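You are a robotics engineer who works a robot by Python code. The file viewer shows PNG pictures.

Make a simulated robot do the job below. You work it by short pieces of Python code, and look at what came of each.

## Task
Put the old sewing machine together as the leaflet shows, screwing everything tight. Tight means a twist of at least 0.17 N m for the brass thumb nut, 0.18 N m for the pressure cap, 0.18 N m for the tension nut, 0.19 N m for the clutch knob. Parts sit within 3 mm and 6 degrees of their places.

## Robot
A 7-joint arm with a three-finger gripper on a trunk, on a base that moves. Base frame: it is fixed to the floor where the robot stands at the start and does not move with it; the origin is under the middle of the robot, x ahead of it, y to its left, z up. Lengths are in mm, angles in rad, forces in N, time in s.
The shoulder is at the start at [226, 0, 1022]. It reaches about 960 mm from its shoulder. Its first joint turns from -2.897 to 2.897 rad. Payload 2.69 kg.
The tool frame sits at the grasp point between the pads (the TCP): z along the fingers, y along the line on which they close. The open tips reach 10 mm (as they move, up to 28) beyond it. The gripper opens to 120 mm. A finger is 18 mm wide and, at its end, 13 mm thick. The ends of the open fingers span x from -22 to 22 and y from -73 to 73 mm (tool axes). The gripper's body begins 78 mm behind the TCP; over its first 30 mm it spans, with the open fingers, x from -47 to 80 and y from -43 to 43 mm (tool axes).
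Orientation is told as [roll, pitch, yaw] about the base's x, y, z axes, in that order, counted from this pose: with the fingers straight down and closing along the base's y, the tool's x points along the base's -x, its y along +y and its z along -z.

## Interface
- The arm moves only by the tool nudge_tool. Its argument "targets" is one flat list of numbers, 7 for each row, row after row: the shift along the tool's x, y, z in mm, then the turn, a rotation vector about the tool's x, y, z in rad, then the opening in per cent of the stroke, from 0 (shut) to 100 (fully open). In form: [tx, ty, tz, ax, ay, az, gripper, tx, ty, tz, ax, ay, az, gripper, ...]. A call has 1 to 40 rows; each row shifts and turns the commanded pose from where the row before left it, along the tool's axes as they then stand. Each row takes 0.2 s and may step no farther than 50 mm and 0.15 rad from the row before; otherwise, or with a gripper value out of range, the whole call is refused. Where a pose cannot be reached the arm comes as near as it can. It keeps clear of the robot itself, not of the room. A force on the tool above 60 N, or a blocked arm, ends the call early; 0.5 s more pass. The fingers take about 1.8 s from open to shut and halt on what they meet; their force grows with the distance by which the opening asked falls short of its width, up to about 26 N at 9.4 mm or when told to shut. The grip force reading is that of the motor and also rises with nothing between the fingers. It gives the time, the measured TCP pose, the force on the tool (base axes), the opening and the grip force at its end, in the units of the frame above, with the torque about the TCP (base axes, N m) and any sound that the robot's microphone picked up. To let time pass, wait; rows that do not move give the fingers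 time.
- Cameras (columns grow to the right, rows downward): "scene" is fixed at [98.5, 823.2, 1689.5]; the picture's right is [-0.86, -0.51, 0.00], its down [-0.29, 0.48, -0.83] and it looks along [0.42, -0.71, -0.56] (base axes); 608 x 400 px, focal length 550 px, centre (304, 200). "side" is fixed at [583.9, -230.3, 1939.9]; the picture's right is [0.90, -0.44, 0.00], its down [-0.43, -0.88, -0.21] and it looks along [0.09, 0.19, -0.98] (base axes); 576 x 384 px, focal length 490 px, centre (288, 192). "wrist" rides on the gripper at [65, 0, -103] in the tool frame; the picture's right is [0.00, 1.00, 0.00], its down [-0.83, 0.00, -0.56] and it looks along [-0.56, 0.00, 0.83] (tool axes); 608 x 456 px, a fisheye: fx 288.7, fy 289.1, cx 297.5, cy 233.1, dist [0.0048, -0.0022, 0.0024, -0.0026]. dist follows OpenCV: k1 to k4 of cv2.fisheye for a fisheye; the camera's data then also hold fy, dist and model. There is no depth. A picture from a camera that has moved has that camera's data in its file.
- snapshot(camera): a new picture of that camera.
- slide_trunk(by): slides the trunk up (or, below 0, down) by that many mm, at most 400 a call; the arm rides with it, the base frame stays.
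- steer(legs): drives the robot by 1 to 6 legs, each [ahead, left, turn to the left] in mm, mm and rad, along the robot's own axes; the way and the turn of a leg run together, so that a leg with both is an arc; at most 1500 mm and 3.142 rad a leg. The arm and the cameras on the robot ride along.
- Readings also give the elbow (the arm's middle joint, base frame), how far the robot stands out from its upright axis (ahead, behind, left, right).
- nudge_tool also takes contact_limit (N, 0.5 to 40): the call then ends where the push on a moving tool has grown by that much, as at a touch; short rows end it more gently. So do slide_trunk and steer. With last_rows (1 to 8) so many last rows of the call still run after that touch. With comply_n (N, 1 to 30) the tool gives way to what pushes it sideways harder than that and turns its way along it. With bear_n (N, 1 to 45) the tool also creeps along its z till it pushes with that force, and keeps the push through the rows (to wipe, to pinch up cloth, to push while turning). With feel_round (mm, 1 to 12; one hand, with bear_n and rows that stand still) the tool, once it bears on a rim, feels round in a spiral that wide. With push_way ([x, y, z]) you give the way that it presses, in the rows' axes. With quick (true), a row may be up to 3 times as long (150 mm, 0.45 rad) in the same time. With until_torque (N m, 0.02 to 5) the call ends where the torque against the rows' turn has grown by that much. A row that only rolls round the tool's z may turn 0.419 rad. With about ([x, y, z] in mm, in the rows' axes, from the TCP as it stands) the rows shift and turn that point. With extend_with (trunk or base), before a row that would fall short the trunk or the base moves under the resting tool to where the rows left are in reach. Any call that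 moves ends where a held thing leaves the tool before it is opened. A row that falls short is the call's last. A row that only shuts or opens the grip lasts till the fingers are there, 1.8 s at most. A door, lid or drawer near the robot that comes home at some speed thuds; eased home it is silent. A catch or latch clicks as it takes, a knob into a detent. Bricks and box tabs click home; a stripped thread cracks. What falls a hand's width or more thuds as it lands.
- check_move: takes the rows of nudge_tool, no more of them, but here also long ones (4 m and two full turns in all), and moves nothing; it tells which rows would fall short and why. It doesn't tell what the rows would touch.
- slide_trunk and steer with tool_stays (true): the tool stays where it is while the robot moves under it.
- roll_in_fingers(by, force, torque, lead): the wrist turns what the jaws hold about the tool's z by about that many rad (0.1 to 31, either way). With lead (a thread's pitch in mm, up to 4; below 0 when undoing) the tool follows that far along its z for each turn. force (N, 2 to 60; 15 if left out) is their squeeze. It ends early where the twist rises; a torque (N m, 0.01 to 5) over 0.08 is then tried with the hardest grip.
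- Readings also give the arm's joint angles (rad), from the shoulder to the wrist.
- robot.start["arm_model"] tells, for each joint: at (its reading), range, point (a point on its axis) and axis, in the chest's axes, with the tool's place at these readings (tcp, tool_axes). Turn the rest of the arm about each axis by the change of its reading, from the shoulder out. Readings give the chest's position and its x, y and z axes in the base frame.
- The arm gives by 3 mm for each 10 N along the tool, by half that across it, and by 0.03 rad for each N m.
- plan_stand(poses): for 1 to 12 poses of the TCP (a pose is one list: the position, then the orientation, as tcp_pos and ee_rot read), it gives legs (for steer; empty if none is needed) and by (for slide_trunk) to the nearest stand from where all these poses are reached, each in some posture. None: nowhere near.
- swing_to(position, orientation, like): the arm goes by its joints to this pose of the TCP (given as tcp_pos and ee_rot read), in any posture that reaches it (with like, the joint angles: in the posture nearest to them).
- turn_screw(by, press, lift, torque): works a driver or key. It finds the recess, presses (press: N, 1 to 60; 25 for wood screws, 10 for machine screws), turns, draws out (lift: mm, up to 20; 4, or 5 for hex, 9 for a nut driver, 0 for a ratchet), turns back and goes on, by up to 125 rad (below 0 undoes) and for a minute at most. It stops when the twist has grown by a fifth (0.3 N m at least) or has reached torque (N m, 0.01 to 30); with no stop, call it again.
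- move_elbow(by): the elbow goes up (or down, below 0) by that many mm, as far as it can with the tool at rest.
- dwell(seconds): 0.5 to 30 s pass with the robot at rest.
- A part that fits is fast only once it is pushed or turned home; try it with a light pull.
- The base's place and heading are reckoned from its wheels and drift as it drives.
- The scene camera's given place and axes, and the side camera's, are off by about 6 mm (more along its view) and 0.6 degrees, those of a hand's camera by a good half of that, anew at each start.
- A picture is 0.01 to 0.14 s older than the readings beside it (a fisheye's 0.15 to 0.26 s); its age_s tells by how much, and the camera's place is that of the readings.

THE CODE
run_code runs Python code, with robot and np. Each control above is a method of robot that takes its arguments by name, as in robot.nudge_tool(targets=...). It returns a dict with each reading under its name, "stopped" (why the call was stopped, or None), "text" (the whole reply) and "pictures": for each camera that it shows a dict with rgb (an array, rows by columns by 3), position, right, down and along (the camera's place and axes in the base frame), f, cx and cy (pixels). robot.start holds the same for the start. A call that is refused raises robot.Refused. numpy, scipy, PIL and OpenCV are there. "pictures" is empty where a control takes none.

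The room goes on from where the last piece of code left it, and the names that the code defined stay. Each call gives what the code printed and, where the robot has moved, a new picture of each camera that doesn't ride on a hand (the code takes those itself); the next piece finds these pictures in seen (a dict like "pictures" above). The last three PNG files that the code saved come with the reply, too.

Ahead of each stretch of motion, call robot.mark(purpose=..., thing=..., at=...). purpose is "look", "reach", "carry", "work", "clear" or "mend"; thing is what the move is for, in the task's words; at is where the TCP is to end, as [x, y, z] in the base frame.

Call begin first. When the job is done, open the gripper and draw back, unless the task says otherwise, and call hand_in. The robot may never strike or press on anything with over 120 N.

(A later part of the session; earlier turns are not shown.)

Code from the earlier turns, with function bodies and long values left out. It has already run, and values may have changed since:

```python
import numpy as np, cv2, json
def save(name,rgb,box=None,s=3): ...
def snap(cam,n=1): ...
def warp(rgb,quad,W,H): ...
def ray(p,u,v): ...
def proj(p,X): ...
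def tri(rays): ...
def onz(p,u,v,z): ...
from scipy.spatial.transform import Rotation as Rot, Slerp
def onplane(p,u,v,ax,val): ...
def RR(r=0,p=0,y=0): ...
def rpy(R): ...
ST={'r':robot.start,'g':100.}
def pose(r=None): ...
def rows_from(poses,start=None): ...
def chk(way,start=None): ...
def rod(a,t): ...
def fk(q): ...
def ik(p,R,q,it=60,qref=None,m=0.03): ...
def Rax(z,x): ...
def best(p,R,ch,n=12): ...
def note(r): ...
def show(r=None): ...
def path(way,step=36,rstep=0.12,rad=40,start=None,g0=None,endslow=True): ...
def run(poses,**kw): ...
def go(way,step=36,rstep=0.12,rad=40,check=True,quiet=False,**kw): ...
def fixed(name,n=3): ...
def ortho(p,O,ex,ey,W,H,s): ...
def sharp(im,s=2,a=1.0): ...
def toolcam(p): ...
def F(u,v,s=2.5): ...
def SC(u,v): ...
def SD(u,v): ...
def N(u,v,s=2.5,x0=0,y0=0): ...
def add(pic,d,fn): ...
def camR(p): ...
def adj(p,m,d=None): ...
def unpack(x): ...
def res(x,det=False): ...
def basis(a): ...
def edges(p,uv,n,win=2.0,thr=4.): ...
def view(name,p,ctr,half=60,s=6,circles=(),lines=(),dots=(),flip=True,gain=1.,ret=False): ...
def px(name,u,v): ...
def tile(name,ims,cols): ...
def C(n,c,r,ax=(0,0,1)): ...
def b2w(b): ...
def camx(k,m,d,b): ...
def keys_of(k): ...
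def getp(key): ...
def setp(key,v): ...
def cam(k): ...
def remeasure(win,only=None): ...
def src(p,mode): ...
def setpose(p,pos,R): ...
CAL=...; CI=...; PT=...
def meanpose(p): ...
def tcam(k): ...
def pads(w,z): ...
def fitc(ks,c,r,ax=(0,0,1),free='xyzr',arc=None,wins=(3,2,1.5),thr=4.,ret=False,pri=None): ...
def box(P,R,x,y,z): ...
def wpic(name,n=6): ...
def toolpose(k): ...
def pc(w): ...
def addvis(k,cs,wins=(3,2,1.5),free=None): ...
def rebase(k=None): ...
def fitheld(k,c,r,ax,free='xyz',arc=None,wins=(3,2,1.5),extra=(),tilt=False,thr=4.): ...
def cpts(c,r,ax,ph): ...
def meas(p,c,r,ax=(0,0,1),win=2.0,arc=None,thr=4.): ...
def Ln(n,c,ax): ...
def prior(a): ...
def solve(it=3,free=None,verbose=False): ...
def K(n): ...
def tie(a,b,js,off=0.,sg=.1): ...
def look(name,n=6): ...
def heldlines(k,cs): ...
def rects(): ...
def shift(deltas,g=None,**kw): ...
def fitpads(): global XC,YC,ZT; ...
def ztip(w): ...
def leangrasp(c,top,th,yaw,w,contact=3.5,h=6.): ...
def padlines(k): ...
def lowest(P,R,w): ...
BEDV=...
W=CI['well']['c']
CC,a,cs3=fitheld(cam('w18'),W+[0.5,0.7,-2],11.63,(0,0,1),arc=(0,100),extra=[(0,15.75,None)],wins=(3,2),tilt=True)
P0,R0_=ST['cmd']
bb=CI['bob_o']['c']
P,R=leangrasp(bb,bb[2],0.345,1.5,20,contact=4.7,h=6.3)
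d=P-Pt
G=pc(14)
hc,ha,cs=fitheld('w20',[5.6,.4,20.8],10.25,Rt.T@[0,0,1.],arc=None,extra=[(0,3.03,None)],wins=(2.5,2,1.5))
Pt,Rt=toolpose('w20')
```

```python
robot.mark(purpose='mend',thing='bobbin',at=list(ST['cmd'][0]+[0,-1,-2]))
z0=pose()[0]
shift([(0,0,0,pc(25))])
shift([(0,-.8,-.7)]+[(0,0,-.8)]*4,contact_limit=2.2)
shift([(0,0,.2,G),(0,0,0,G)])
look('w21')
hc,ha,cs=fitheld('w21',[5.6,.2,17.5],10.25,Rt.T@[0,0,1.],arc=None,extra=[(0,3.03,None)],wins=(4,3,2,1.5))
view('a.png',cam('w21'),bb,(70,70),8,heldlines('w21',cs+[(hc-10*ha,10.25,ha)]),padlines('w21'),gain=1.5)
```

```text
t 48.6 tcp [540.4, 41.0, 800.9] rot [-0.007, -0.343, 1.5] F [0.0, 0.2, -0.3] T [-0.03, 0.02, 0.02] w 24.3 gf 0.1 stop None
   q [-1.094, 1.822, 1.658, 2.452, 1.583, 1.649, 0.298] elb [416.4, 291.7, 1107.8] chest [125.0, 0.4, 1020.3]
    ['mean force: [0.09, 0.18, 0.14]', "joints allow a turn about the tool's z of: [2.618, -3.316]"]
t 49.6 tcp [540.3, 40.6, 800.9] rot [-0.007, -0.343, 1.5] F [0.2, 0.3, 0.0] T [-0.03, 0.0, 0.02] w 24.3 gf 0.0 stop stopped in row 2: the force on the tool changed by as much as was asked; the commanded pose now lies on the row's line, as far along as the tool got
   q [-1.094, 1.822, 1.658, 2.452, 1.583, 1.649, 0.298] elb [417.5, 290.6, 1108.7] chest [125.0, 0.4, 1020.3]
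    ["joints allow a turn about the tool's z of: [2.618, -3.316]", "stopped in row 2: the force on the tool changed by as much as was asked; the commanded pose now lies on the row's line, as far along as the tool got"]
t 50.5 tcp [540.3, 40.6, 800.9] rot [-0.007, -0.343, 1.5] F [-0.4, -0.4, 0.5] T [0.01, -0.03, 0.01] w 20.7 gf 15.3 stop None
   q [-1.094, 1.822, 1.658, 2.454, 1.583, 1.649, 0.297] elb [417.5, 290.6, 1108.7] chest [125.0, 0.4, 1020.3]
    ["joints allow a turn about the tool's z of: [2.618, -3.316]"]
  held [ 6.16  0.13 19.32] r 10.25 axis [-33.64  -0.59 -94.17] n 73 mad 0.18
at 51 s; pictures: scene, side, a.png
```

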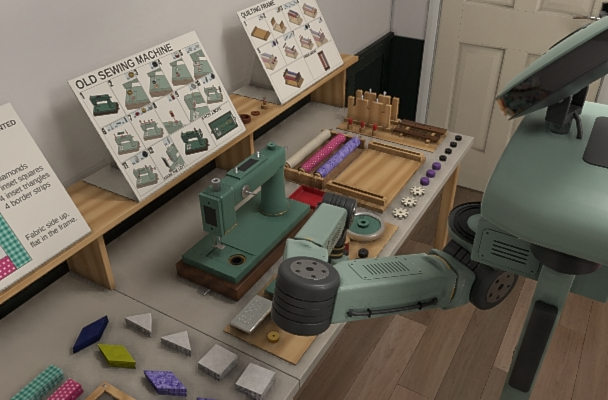

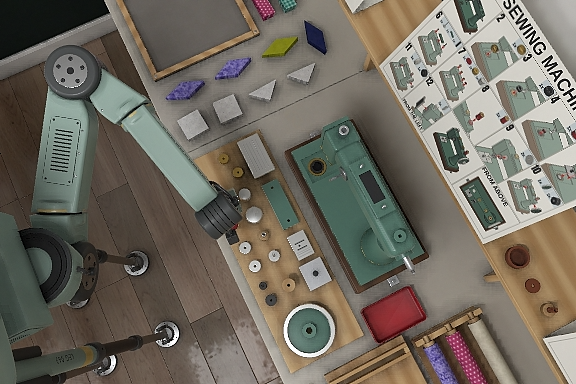

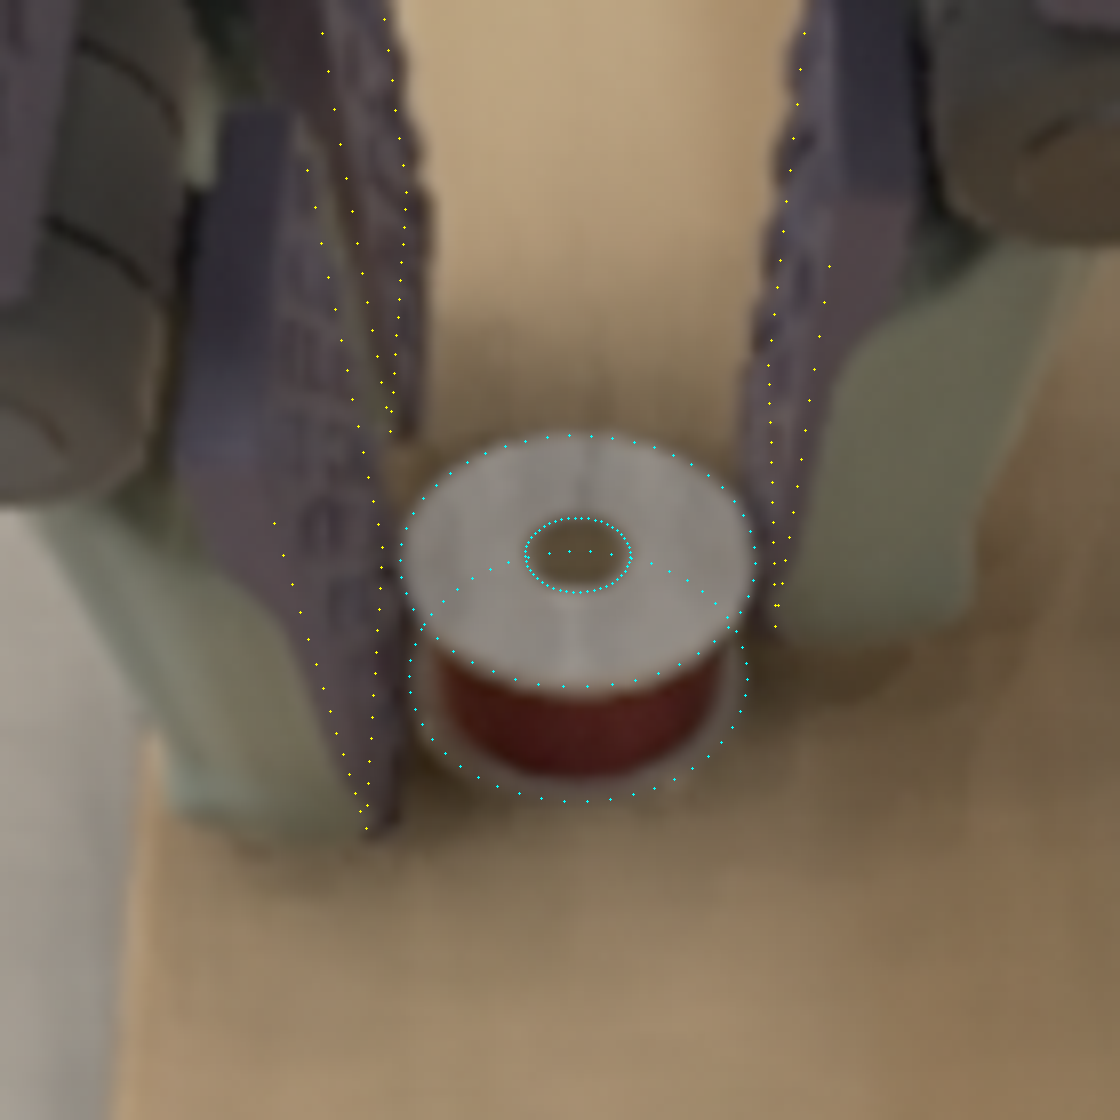

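```python
hc=np.array([5.96,.13,19.7]); R=RR(0,-0.345,0.03); Pg=np.array([CC[0],CC[1],W[2]+7])-R@(hc-10*ha)
robot.mark(purpose='carry',thing='bobbin',at=list(Pg))
addvis('w21',[('felt',(180,85))],wins=(5,3,1.5)); rebase('w21'); P0,R0_=ST['cmd']; P0=P0+[0,0,-2]; ST['cmd']=(P0,R0_)
go([(P0+[0,0,62],R0_,G),(Pg+[-65,3,30],RR(0,-0.345,0.2),G),(Pg+[-10,0,9],R,G),(Pg+[-1,0,1],R,G)],rad=45)
look('w22'); print(toolpose('w22')[0]-Pg)
hc2,ha,cs=fitheld('w22',hc,10.25,ha,extra=[(0,3.03,None)],wins=(3,2,1.5),tilt=True)
view('a.png',cam('w22'),W+[0,0,15],(125,110),6,[(W,22.2),(CC,11.63)]+heldlines('w22',cs),rects(),gain=1.6)
```

```text
w21 d [-0.52  0.02  0.55  0.13  0.43  0.11] [('felt', 42, 0.13)]
t 54.6 tcp [777.3, 8.9, 856.3] rot [0.006, -0.344, 0.027] F [0.2, 0.8, -0.3] T [0.03, 0.02, -0.01] w 20.7 gf 15.3 stop None
   q [-0.972, 1.714, 1.524, 1.897, 1.705, 1.379, 2.157] elb [456.9, 275.5, 1073.2] chest [125.0, 0.4, 1019.9]
    ["joints allow a turn about the tool's z of: [0.873, -5.411]"]
   err [-0.58 -1.07  0.22] [ 5.62  1.16 -0.97]
[-1.27  0.31  1.79]
  held [ 4.92  0.15 22.2 ] r 10.25 axis [-28.31  -2.26 -95.88] n 72 mad 0.14
at 55 s; pictures: scene, side, a.png
```

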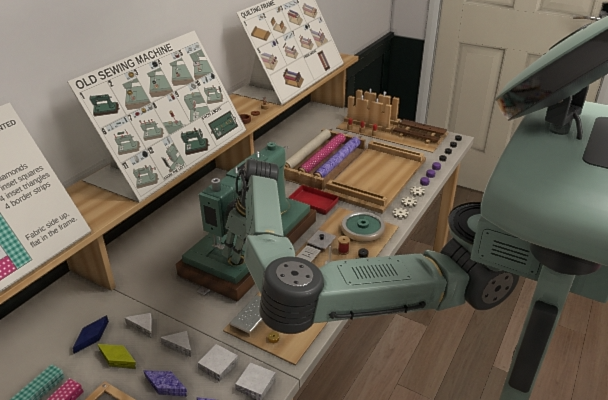

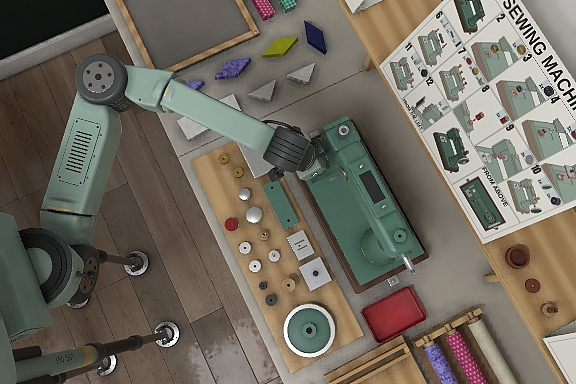

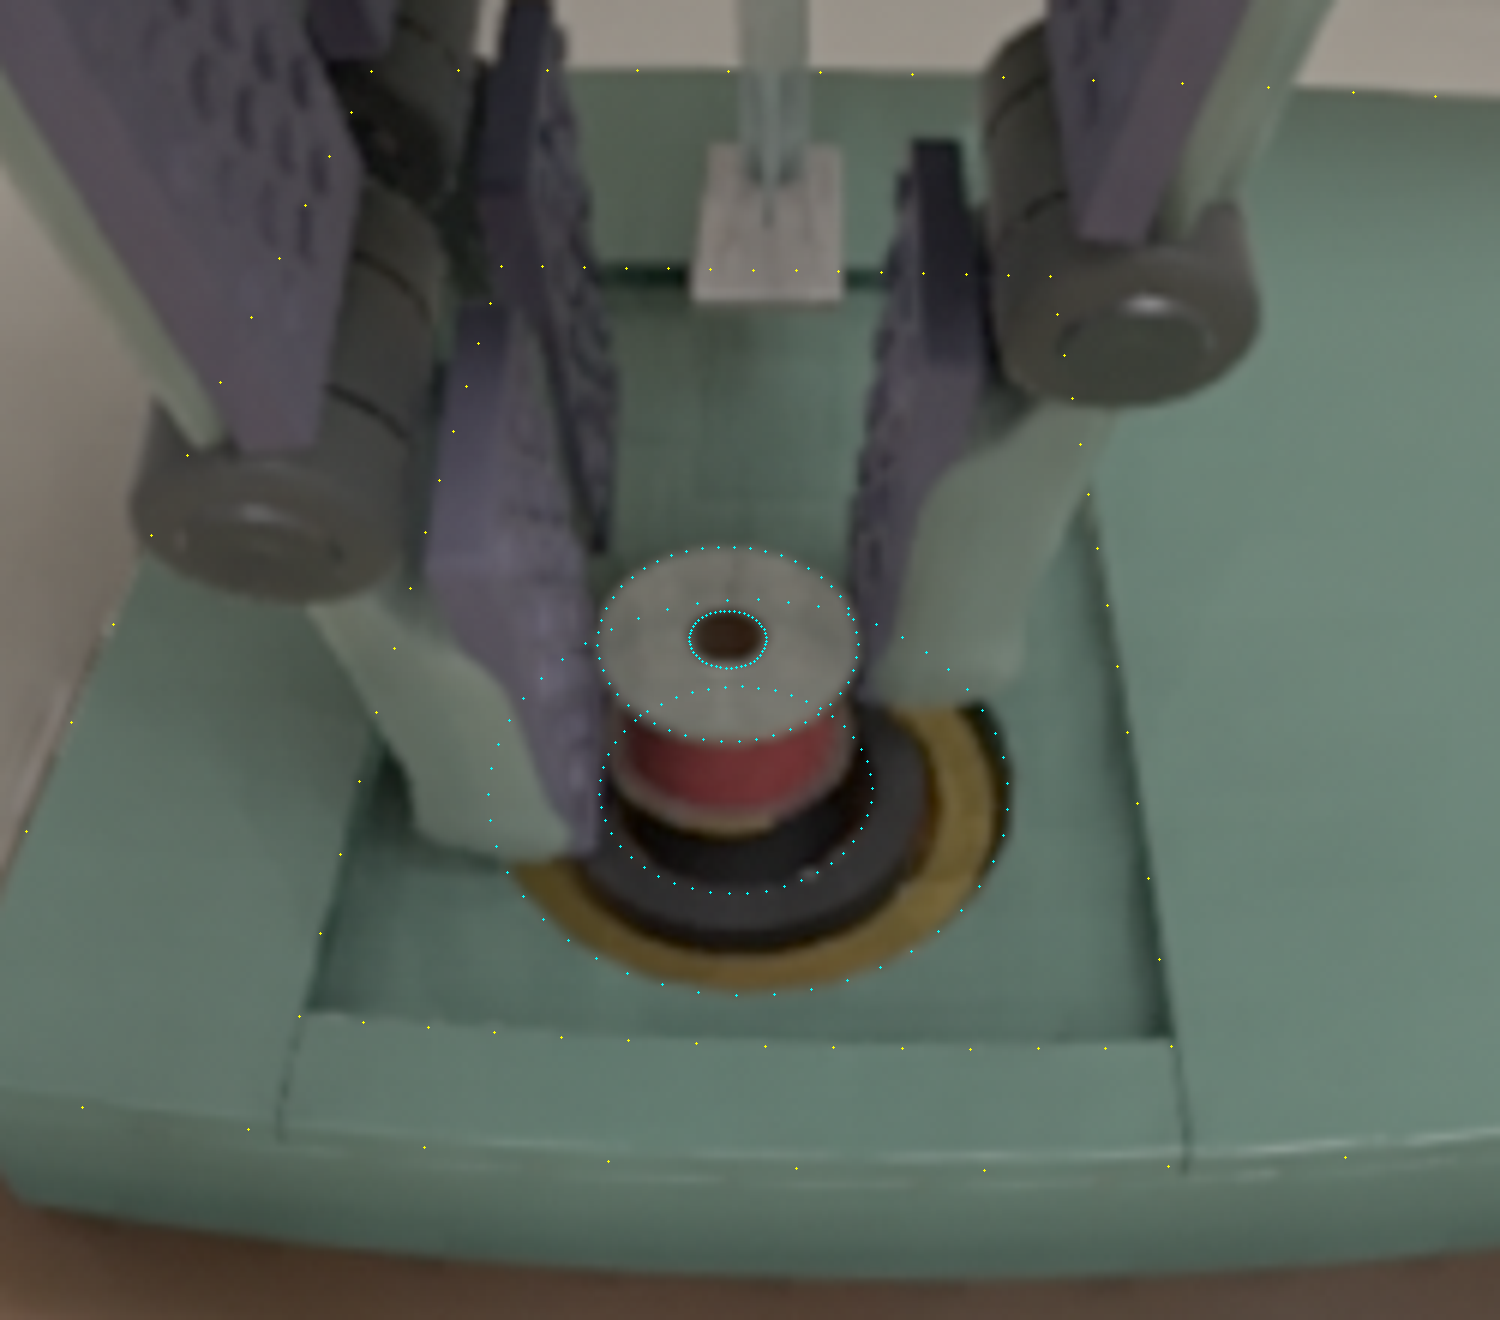

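```python
BEDV2=[('well',(15,70)),('Lleft',(752,785)),('Lback',[(8,36),(-28,-4)]),('Lrecb',[(21,29),(-8,-2)]),('Lrecb2',[(21,29),(-8,-2)]),('Lrecr',(753,795)),('Lrecl',(753,775)),('Lrecf',(-20,40))]
addvis('w22',BEDV2,wins=(3,2,1.5))
ha=np.array([-.3364,-.0059,-.9417])
for k in ('w21','w22'): h_,_,cs=fitheld(k,hc,10.25,ha,free='xy',extra=[(0,3.03,None)],wins=(2,1.5))
hc=h_
for z in (-.5,-1.2,-2):
    fitc('w18',[CC[0],CC[1],W[2]+z],15.75,free='xyr',wins=(2,1.5)); fitc('w18',[CC[0],CC[1],W[2]+z],11.4,free='xyr',wins=(2,1.5)); 
fitc('w22',[CC[0],CC[1],W[2]-1.2],11.3,free='xy',arc=(15,50),wins=(2,1.5));fitc('w22',[CC[0],CC[1],W[2]-1.2],15.75,free='xy',arc=(15,60),wins=(2,1.5))
print(W)
c1,r1=fitc('w18',[CC[0],CC[1],W[2]-1.2],11.4,free='xyr',wins=(2,1.5))
view('a.png',cam('w18'),W,(55,45),12,[(W,22.2),(c1,r1),(c1,15.9)],gain=2)
```

```text
w22 d [-0.03  0.4  -0.98 -1.44 -1.25 -0.38] [('well', 35, 0.14), ('Lleft', 26, 1.21), ('Lback', 27, 0.12), ('Lrecb', 8, 0.1), ('Lrecb2', 9, 0.05), ('Lrecr', 33, 0.08), ('Lrecl', 18, 0.35), ('Lrecf', 40, 0.13)]
  held [ 5.97  0.14 19.7 ] r 10.25 axis [-33.64  -0.59 -94.17] n 72 mad 0.19
  held [ 6.    0.14 19.7 ] r 10.25 axis [-33.64  -0.59 -94.17] n 72 mad 0.24
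  circle [779.92  10.09 817.02] r 15.70 n 76 mad 0.14
  circle [780.02  10.21 817.02] r 11.51 n 59 mad 0.21
  circle [780.56  10.14 816.32] r 15.81 n 76 mad 0.14
  circle [780.66  10.26 816.32] r 11.58 n 59 mad 0.21
  circle [781.29  10.19 815.52] r 15.92 n 76 mad 0.15
  circle [781.38  10.32 815.52] r 11.67 n 59 mad 0.22
  circle [780.35  10.35 816.32] r 11.30 n 17 mad 0.14
  circle [780.56  10.15 816.32] r 15.75 n 27 mad 0.10
[780.32   9.13 817.52]
  circle [780.66  10.26 816.32] r 11.58 n 59 mad 0.21
at 55 s; pictures: a.png
```

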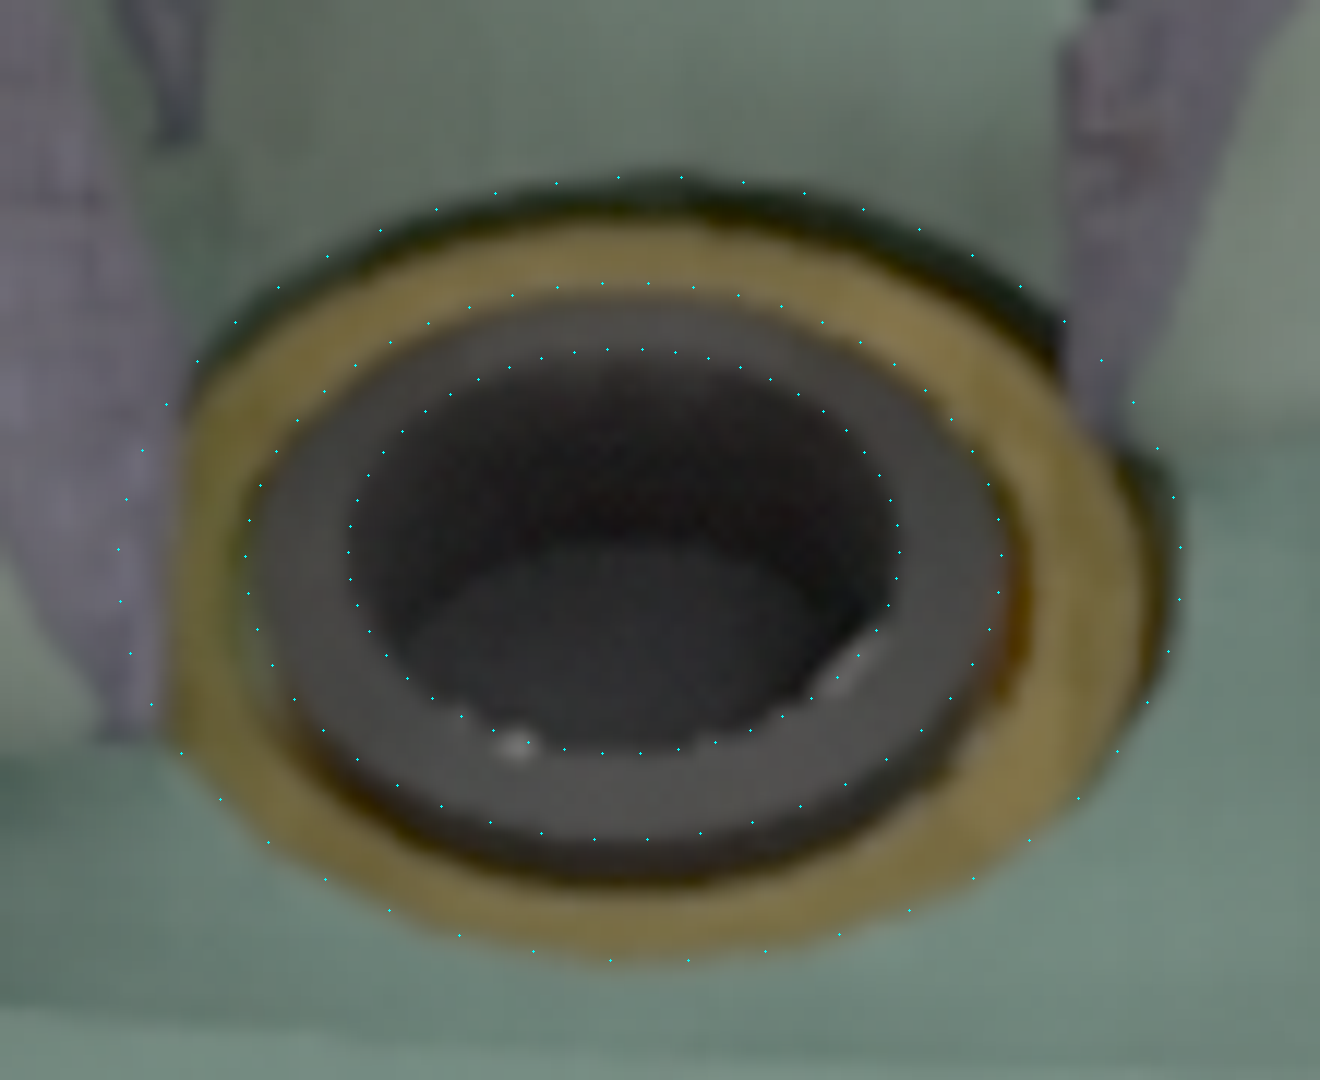

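```python
CC=np.array([780.4,10.2,W[2]-1.0])
Pt,Rt=toolpose('w22'); b=Pt+Rt@(hc-10*ha); e=b-CC; print(e,lowest(Pt,Rt,20.7))
rebase('w22')
shift([(-e[0],-e[1],-3),(0,0,-2.5)]+[(0,0,-1.0)]*5,contact_limit=2.5)
look('w23'); addvis('w23',[v for v in BEDV2 if v[0]!='Lleft'],wins=(4,2.5,1.5))
hc,_,cs=fitheld('w23',hc,10.25,ha,free='xy',extra=[(0,3.03,None)],wins=(2,1.5))
Pt,Rt=toolpose('w23'); b=Pt+Rt@(hc-10*ha); e=b-CC; print(e,lowest(Pt,Rt,20.7))
view('a.png',cam('w23'),W+[0,0,5],(70,65),9,[(W,22.2),(CC,11.5)]+heldlines('w23',cs+[(hc-10*ha,10.25,ha)]),gain=1.8)
```

```text
[-1.71  0.71  8.91] 825.3817253279044
t 56.0 tcp [779.2, 10.8, 856.0] rot [0.006, -0.345, 0.028] F [0.3, -0.1, -0.1] T [0.02, -0.01, 0.01] w 20.7 gf 15.2 stop stopped in row 2: the force on the tool changed by as much as was asked; the commanded pose now lies on the row's line, as far along as the tool got
   q [-0.97, 1.714, 1.525, 1.897, 1.709, 1.377, 2.154] elb [452.3, 274.1, 1072.5] chest [125.0, 0.4, 1019.9]
    ["joints allow a turn about the tool's z of: [0.873, -5.411]", "stopped in row 2: the force on the tool changed by as much as was asked; the commanded pose now lies on the row's line, as far along as the tool got"]
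w23 d [-0.61  0.23 -0.6   0.13  1.35 -0.07] [('well', 35, 0.12), ('Lback', 27, 0.2), ('Lrecb', 8, 0.3), ('Lrecb2', 10, 0.16), ('Lrecr', 33, 0.09), ('Lrecl', 18, 0.11), ('Lrecf', 40, 0.13)]
  held [ 6.    0.14 19.7 ] r 10.25 axis [-33.64  -0.59 -94.17] n 72 mad 0.22
[-0.84  0.45  8.33] 824.7943431716421
at 57 s; pictures: scene, side, a.png
```

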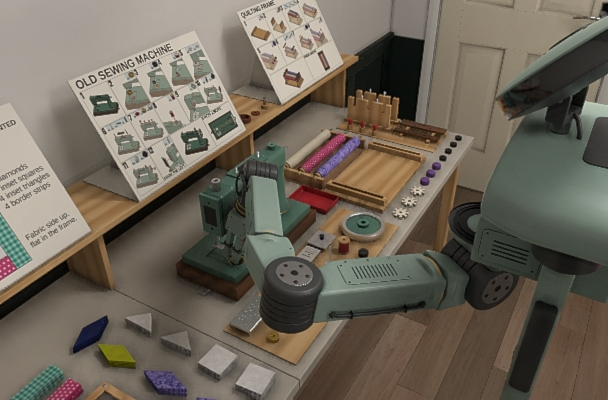

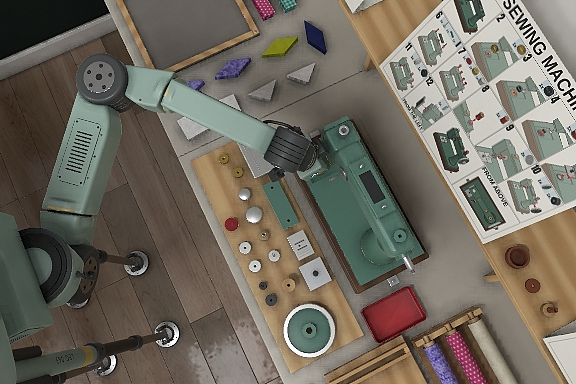

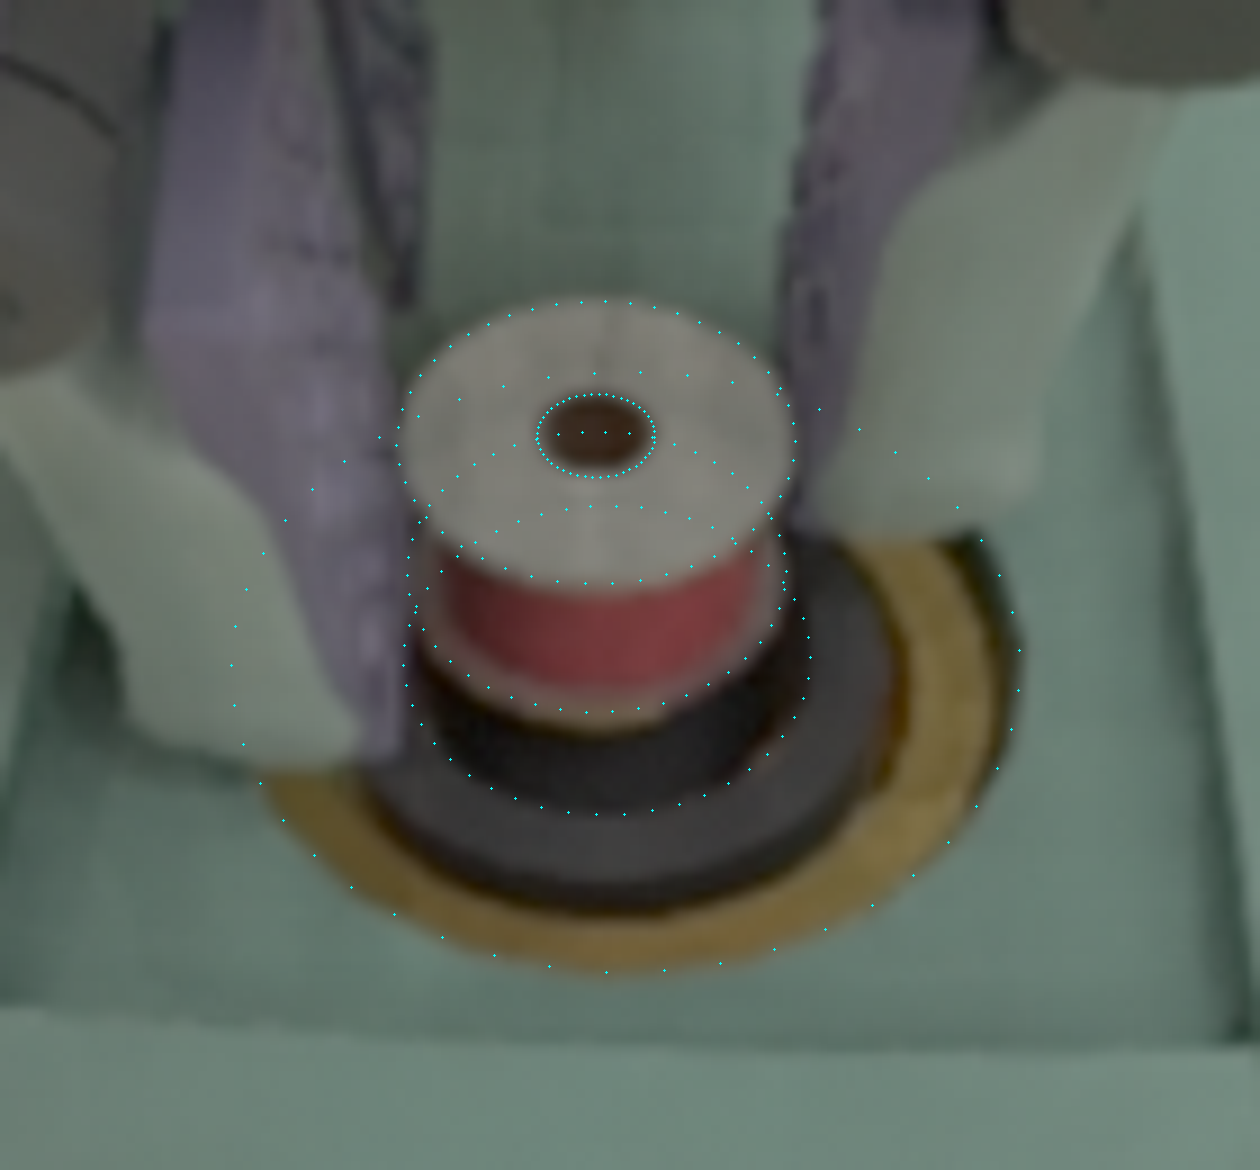

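```python
def mf():
    t=ST['r']['text']; return np.array(eval(t.split('mean force: ')[1].split('\n')[0])) if 'mean force' in t else None
print(mf(),PT['goldl'],PT['goldr'],PT['pbush'])
for h in (11,12,13): fitheld('w23',hc-h*ha,10.25,ha,free='z',arc=(10,50),wins=(1.5,))
rebase('w23')
shift([(.4,-.25,-1.5),(.4,-.2,-1.5),(0,0,-1.5)]+[(0,0,-1.0)]*5,contact_limit=3.5)
look('w24'); print(mf()); addvis('w24',[v for v in BEDV2 if v[0]!='Lleft'],wins=(4,2.5,1.5))
hc,_,cs=fitheld('w24',hc,10.25,ha,free='xy',extra=[(0,3.03,None)],wins=(2,1.5))
Pt,Rt=toolpose('w24'); b=Pt+Rt@(hc-11.8*ha); e=b-CC; print(e,lowest(Pt,Rt,20.7))
view('a.png',cam('w24'),W+[0,0,5],(70,65),9,[(W,22.2),(CC,11.5)]+heldlines('w24',cs+[(hc-11.8*ha,10.25,ha)]),gain=1.8)
```

```text
[-0.45  0.02 -0.06] [791.99  29.09 904.65] [794.94 -21.11 904.06] [ 823.01    5.42 1030.47]
  held [ 9.7   0.21 30.03] r 10.25 axis [-33.64  -0.59 -94.17] n 15 mad 0.30
  held [10.04  0.21 29.19] r 10.25 axis [-33.64  -0.59 -94.17] n 11 mad 0.14
numpy/_core/fromnumeric.py:3860: RuntimeWarning: Mean of empty slice.
  return _methods._mean(a, axis=axis, dtype=dtype,
numpy/_core/_methods.py:144: RuntimeWarning: invalid value encountered in scalar divide
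  ret = ret.dtype.type(ret / rcount)
  held [10.38  0.22 31.94] r 10.25 axis [-33.64  -0.59 -94.17] n 0 mad nan
t 57.5 tcp [779.0, 9.4, 855.7] rot [0.005, -0.344, 0.029] F [-1.2, 0.1, -1.0] T [0.02, -0.06, -0.01] w 20.7 gf 15.3 stop stopped in row 2: the force on the tool changed by as much as was asked; the commanded pose now lies on the row's line, as far along as the tool got
   q [-0.969, 1.714, 1.527, 1.897, 1.71, 1.375, 2.152] elb [455.7, 271.2, 1071.2] chest [125.0, 0.4, 1019.9]
    ["joints allow a turn about the tool's z of: [0.873, -5.411]", "stopped in row 2: the force on the tool changed by as much as was asked; the commanded pose now lies on the row's line, as far along as the tool got"]
[-0.51  0.17 -0.3 ]
w24 d [-0.31  0.18 -0.71 -0.5   0.53  0.11] [('well', 35, 0.16), ('Lback', 28, 0.17), ('Lrecb', 9, 0.07), ('Lrecb2', 10, 0.21), ('Lrecr', 33, 0.08), ('Lrecl', 18, 0.08), ('Lrecf', 40, 0.26)]
  held [ 5.98  0.13 19.7 ] r 10.25 axis [-33.64  -0.59 -94.17] n 72 mad 0.25
[-0.72 -0.33  5.97] 824.2419500891968
at 58 s; pictures: scene, side, a.png
```

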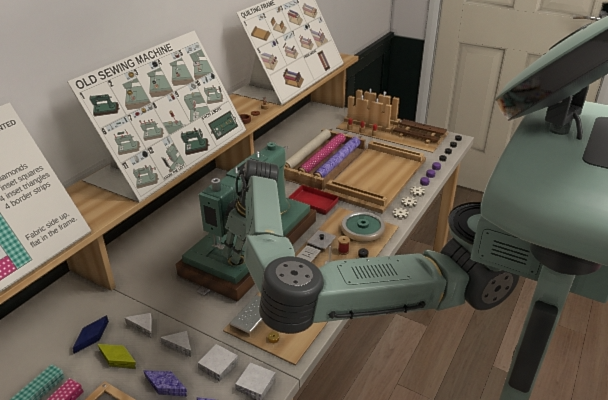

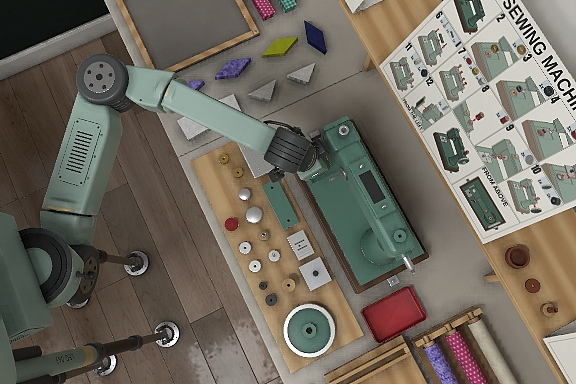

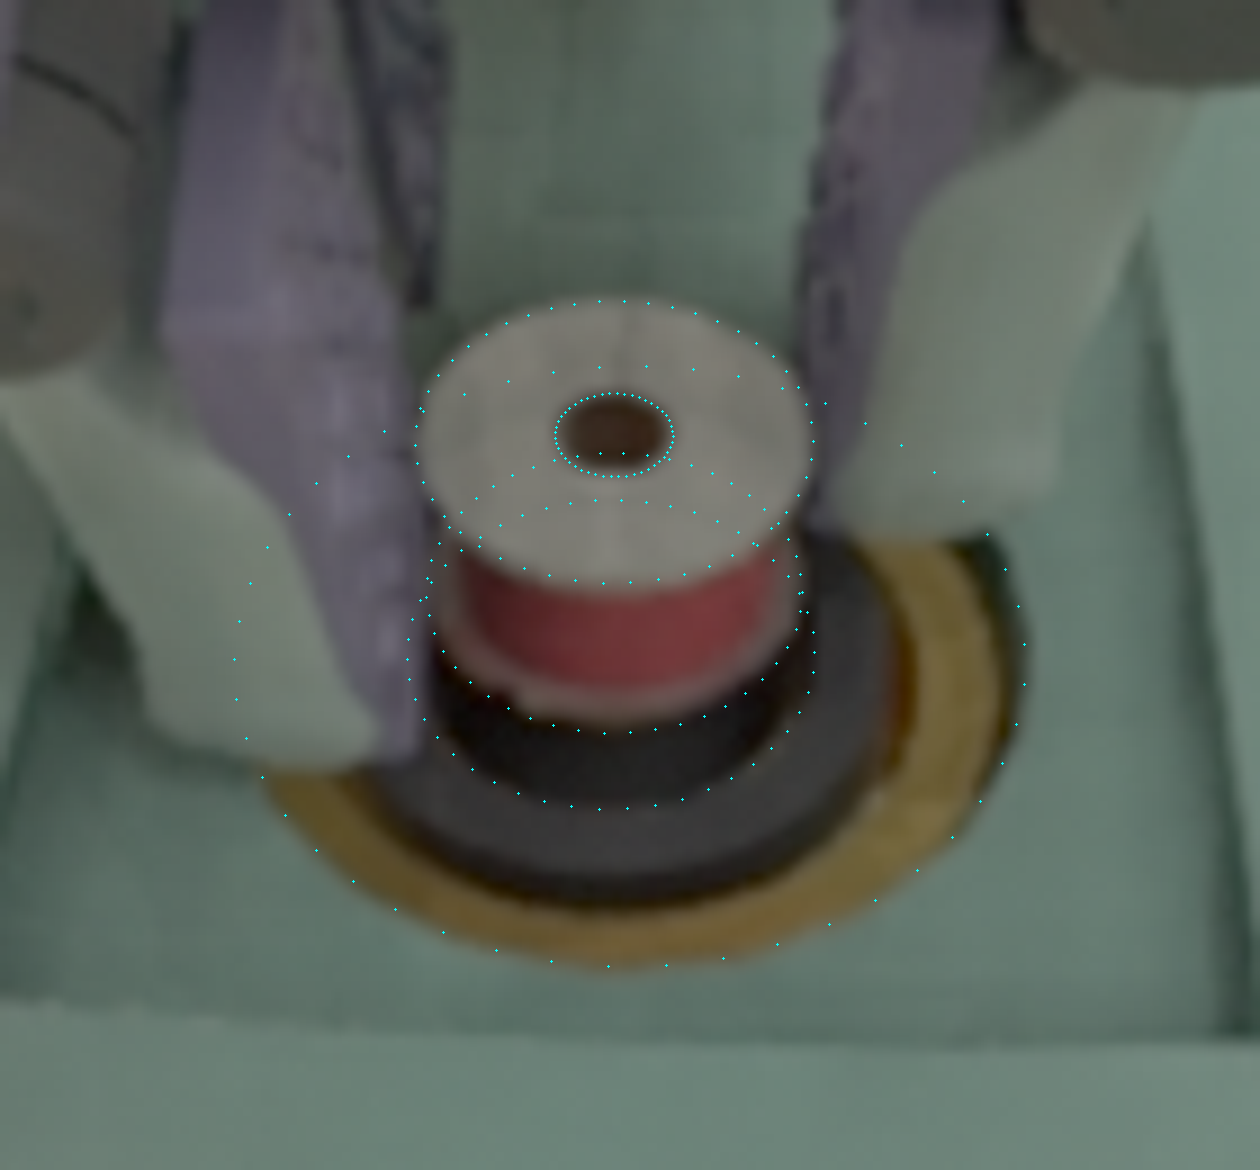

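```python
def about(P,R,hp,Rn,tgt): return np.asarray(tgt)-Rn@hp
rebase('w24'); hb=hc-11.8*ha; Rn=Rot.from_rotvec([0,-0.035,0]).as_matrix()@Rt
b0=Pt+Rt@hb
Rm=Rot.from_rotvec([0,-0.02,0]).as_matrix()@Rt
r=run([(b0-Rm@hb,Rm,G),(np.array([CC[0],CC[1],b0[2]-1])-Rn@hb,Rn,G)]); show(r)
shift([(0,0,-1.5)]+[(0,0,-1.0)]*7,contact_limit=3.)
look('w25'); print(mf()); addvis('w25',[v for v in BEDV2 if v[0]!='Lleft'],wins=(4,2.5,1.5))
hc,_,cs=fitheld('w25',hc,10.25,ha,free='xy',extra=[(0,3.03,None)],wins=(2,1.5))
Pt,Rt=toolpose('w25'); b=Pt+Rt@(hc-11.8*ha); e=b-CC; print(e,lowest(Pt,Rt,20.7))
view('a.png',cam('w25'),W+[0,0,5],(70,65),9,[(W,22.2),(CC,11.5)]+heldlines('w25',cs+[(hc-11.8*ha,10.25,ha)]),gain=1.8)
```

```text
t 58.7 tcp [779.6, 10.2, 853.9] rot [0.001, -0.376, 0.03] F [0.6, -0.1, 0.6] T [-0.04, -0.02, 0.01] w 20.7 gf 15.9 stop None
   q [-0.986, 1.71, 1.531, 1.923, 1.742, 1.354, 2.136] elb [452.0, 278.5, 1072.2] chest [125.0, 0.4, 1020.0]
    ["joints allow a turn about the tool's z of: [0.873, -5.411]"]
t 60.7 tcp [779.2, 8.9, 848.5] rot [-0.002, -0.373, 0.031] F [1.3, -0.2, 0.5] T [-0.03, -0.04, -0.01] w 20.7 gf 15.2 stop stopped in row 8: the force on the tool changed by as much as was asked; the commanded pose now lies on the row's line, as far along as the tool got
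   q [-0.983, 1.703, 1.539, 1.923, 1.751, 1.347, 2.131] elb [450.8, 277.0, 1066.2] chest [125.0, 0.4, 1019.9]
    ["joints allow a turn about the tool's z of: [0.873, -5.411]", "stopped in row 8: the force on the tool changed by as much as was asked; the commanded pose now lies on the row's line, as far along as the tool got"]
[ 0.16 -0.41  0.3 ]
w25 d [-0.26  0.68 -0.42 -1.08 -0.28  0.72] [('well', 35, 0.18), ('Lback', 25, 0.11), ('Lrecb', 10, 0.26), ('Lrecb2', 10, 0.16), ('Lrecr', 33, 0.09), ('Lrecl', 19, 0.09), ('Lrecf', 40, 0.22)]
  held [ 5.94  0.13 19.7 ] r 10.25 axis [-33.64  -0.59 -94.17] n 72 mad 0.24
[ 0.52 -0.08 -0.56] 817.277742823523
at 61 s; pictures: scene, side, a.png
```

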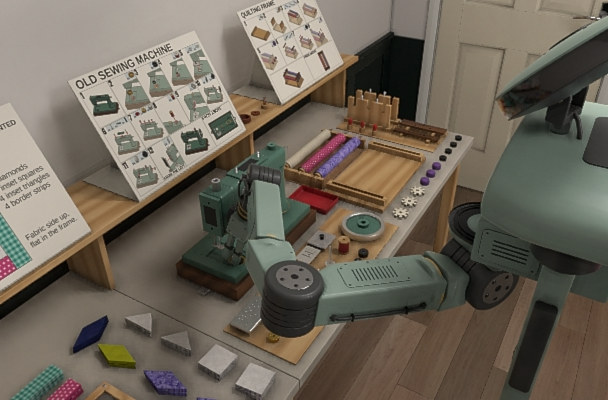

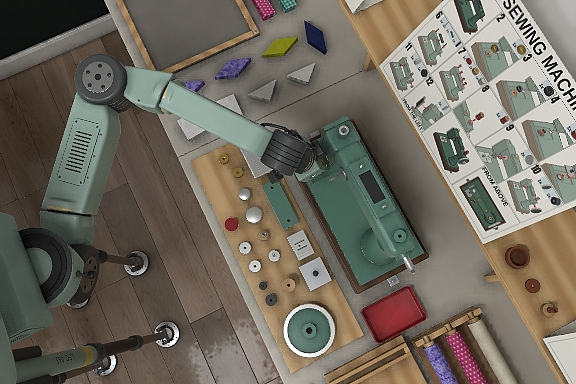

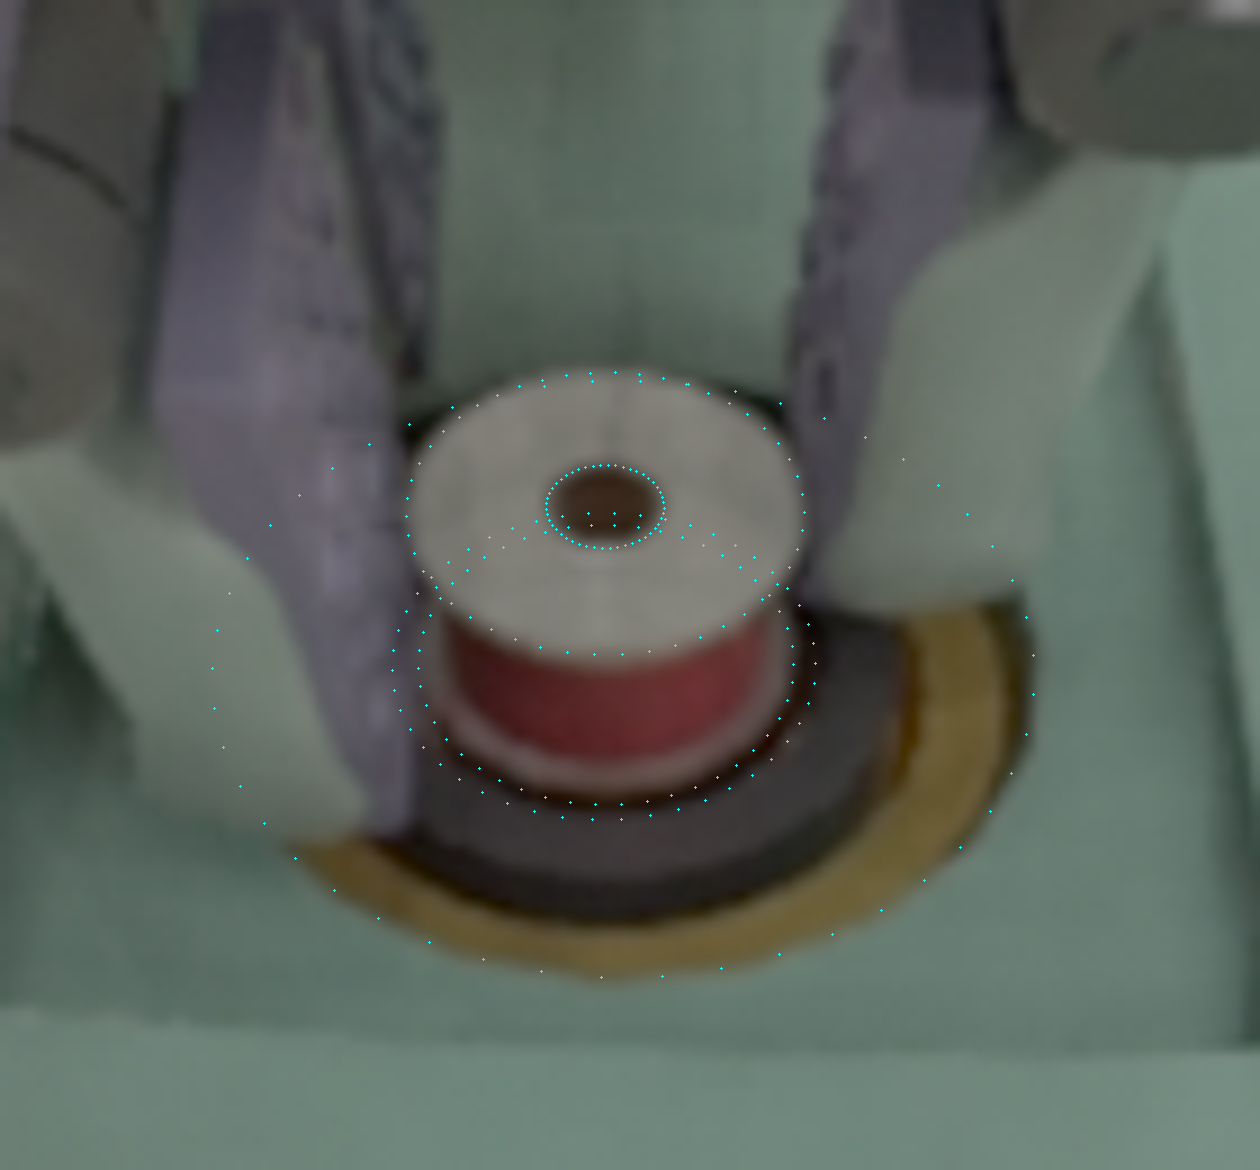

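```python
r=shift([(-.2,0,.5,G),(0,0,0,pc(29)),(0,0,0,pc(29))])
look('w26'); addvis('w26',[v for v in BEDV2 if v[0]!='Lleft'],wins=(4,2.5,1.5))
c,a,cs=fitheld(cam('w26'),CC+[0,0,.5],10.25,(0,0,1),extra=[(0,3.03,None)],wins=(4,3,2,1.5),tilt=True); print(c-W)
view('a.png',cam('w26'),W+[0,0,5],(70,65),9,[(W,22.2)]+cs,gain=1.8)
# the plates, from the pictures so far
ims=[ortho(cam(k),(705,-95,778.),(0,-1,0),(-1,0,0),160,90,5) for k in ('w1','w4','0_side','0_scene')]
tile('b.png',ims,2)
```

```text
t 62.1 tcp [778.8, 8.5, 848.7] rot [0.0, -0.374, 0.029] F [1.0, -1.2, -0.7] T [-0.09, -0.03, 0.0] w 28.4 gf 0.0 stop None
   q [-0.984, 1.703, 1.539, 1.927, 1.751, 1.347, 2.129] elb [451.6, 277.5, 1070.8] chest [125.0, 0.3, 1019.9]
    ['mean force: [0.68, -1.94, -0.14]', "joints allow a turn about the tool's z of: [0.873, -5.411]"]
w26 d [-0.36  0.62 -0.42 -0.34 -0.6   0.77] [('well', 35, 0.11), ('Lback', 26, 0.11), ('Lrecb', 12, 0.16), ('Lrecb2', 12, 0.1), ('Lrecr', 33, 0.08), ('Lrecl', 19, 0.17), ('Lrecf', 40, 0.16)]
  held [781.42  10.25 816.08] r 10.25 axis [-1.32  0.29 99.99] n 69 mad 0.11
[ 1.1   1.12 -1.44]
at 63 s; pictures: scene, side, a.png, b.png
```

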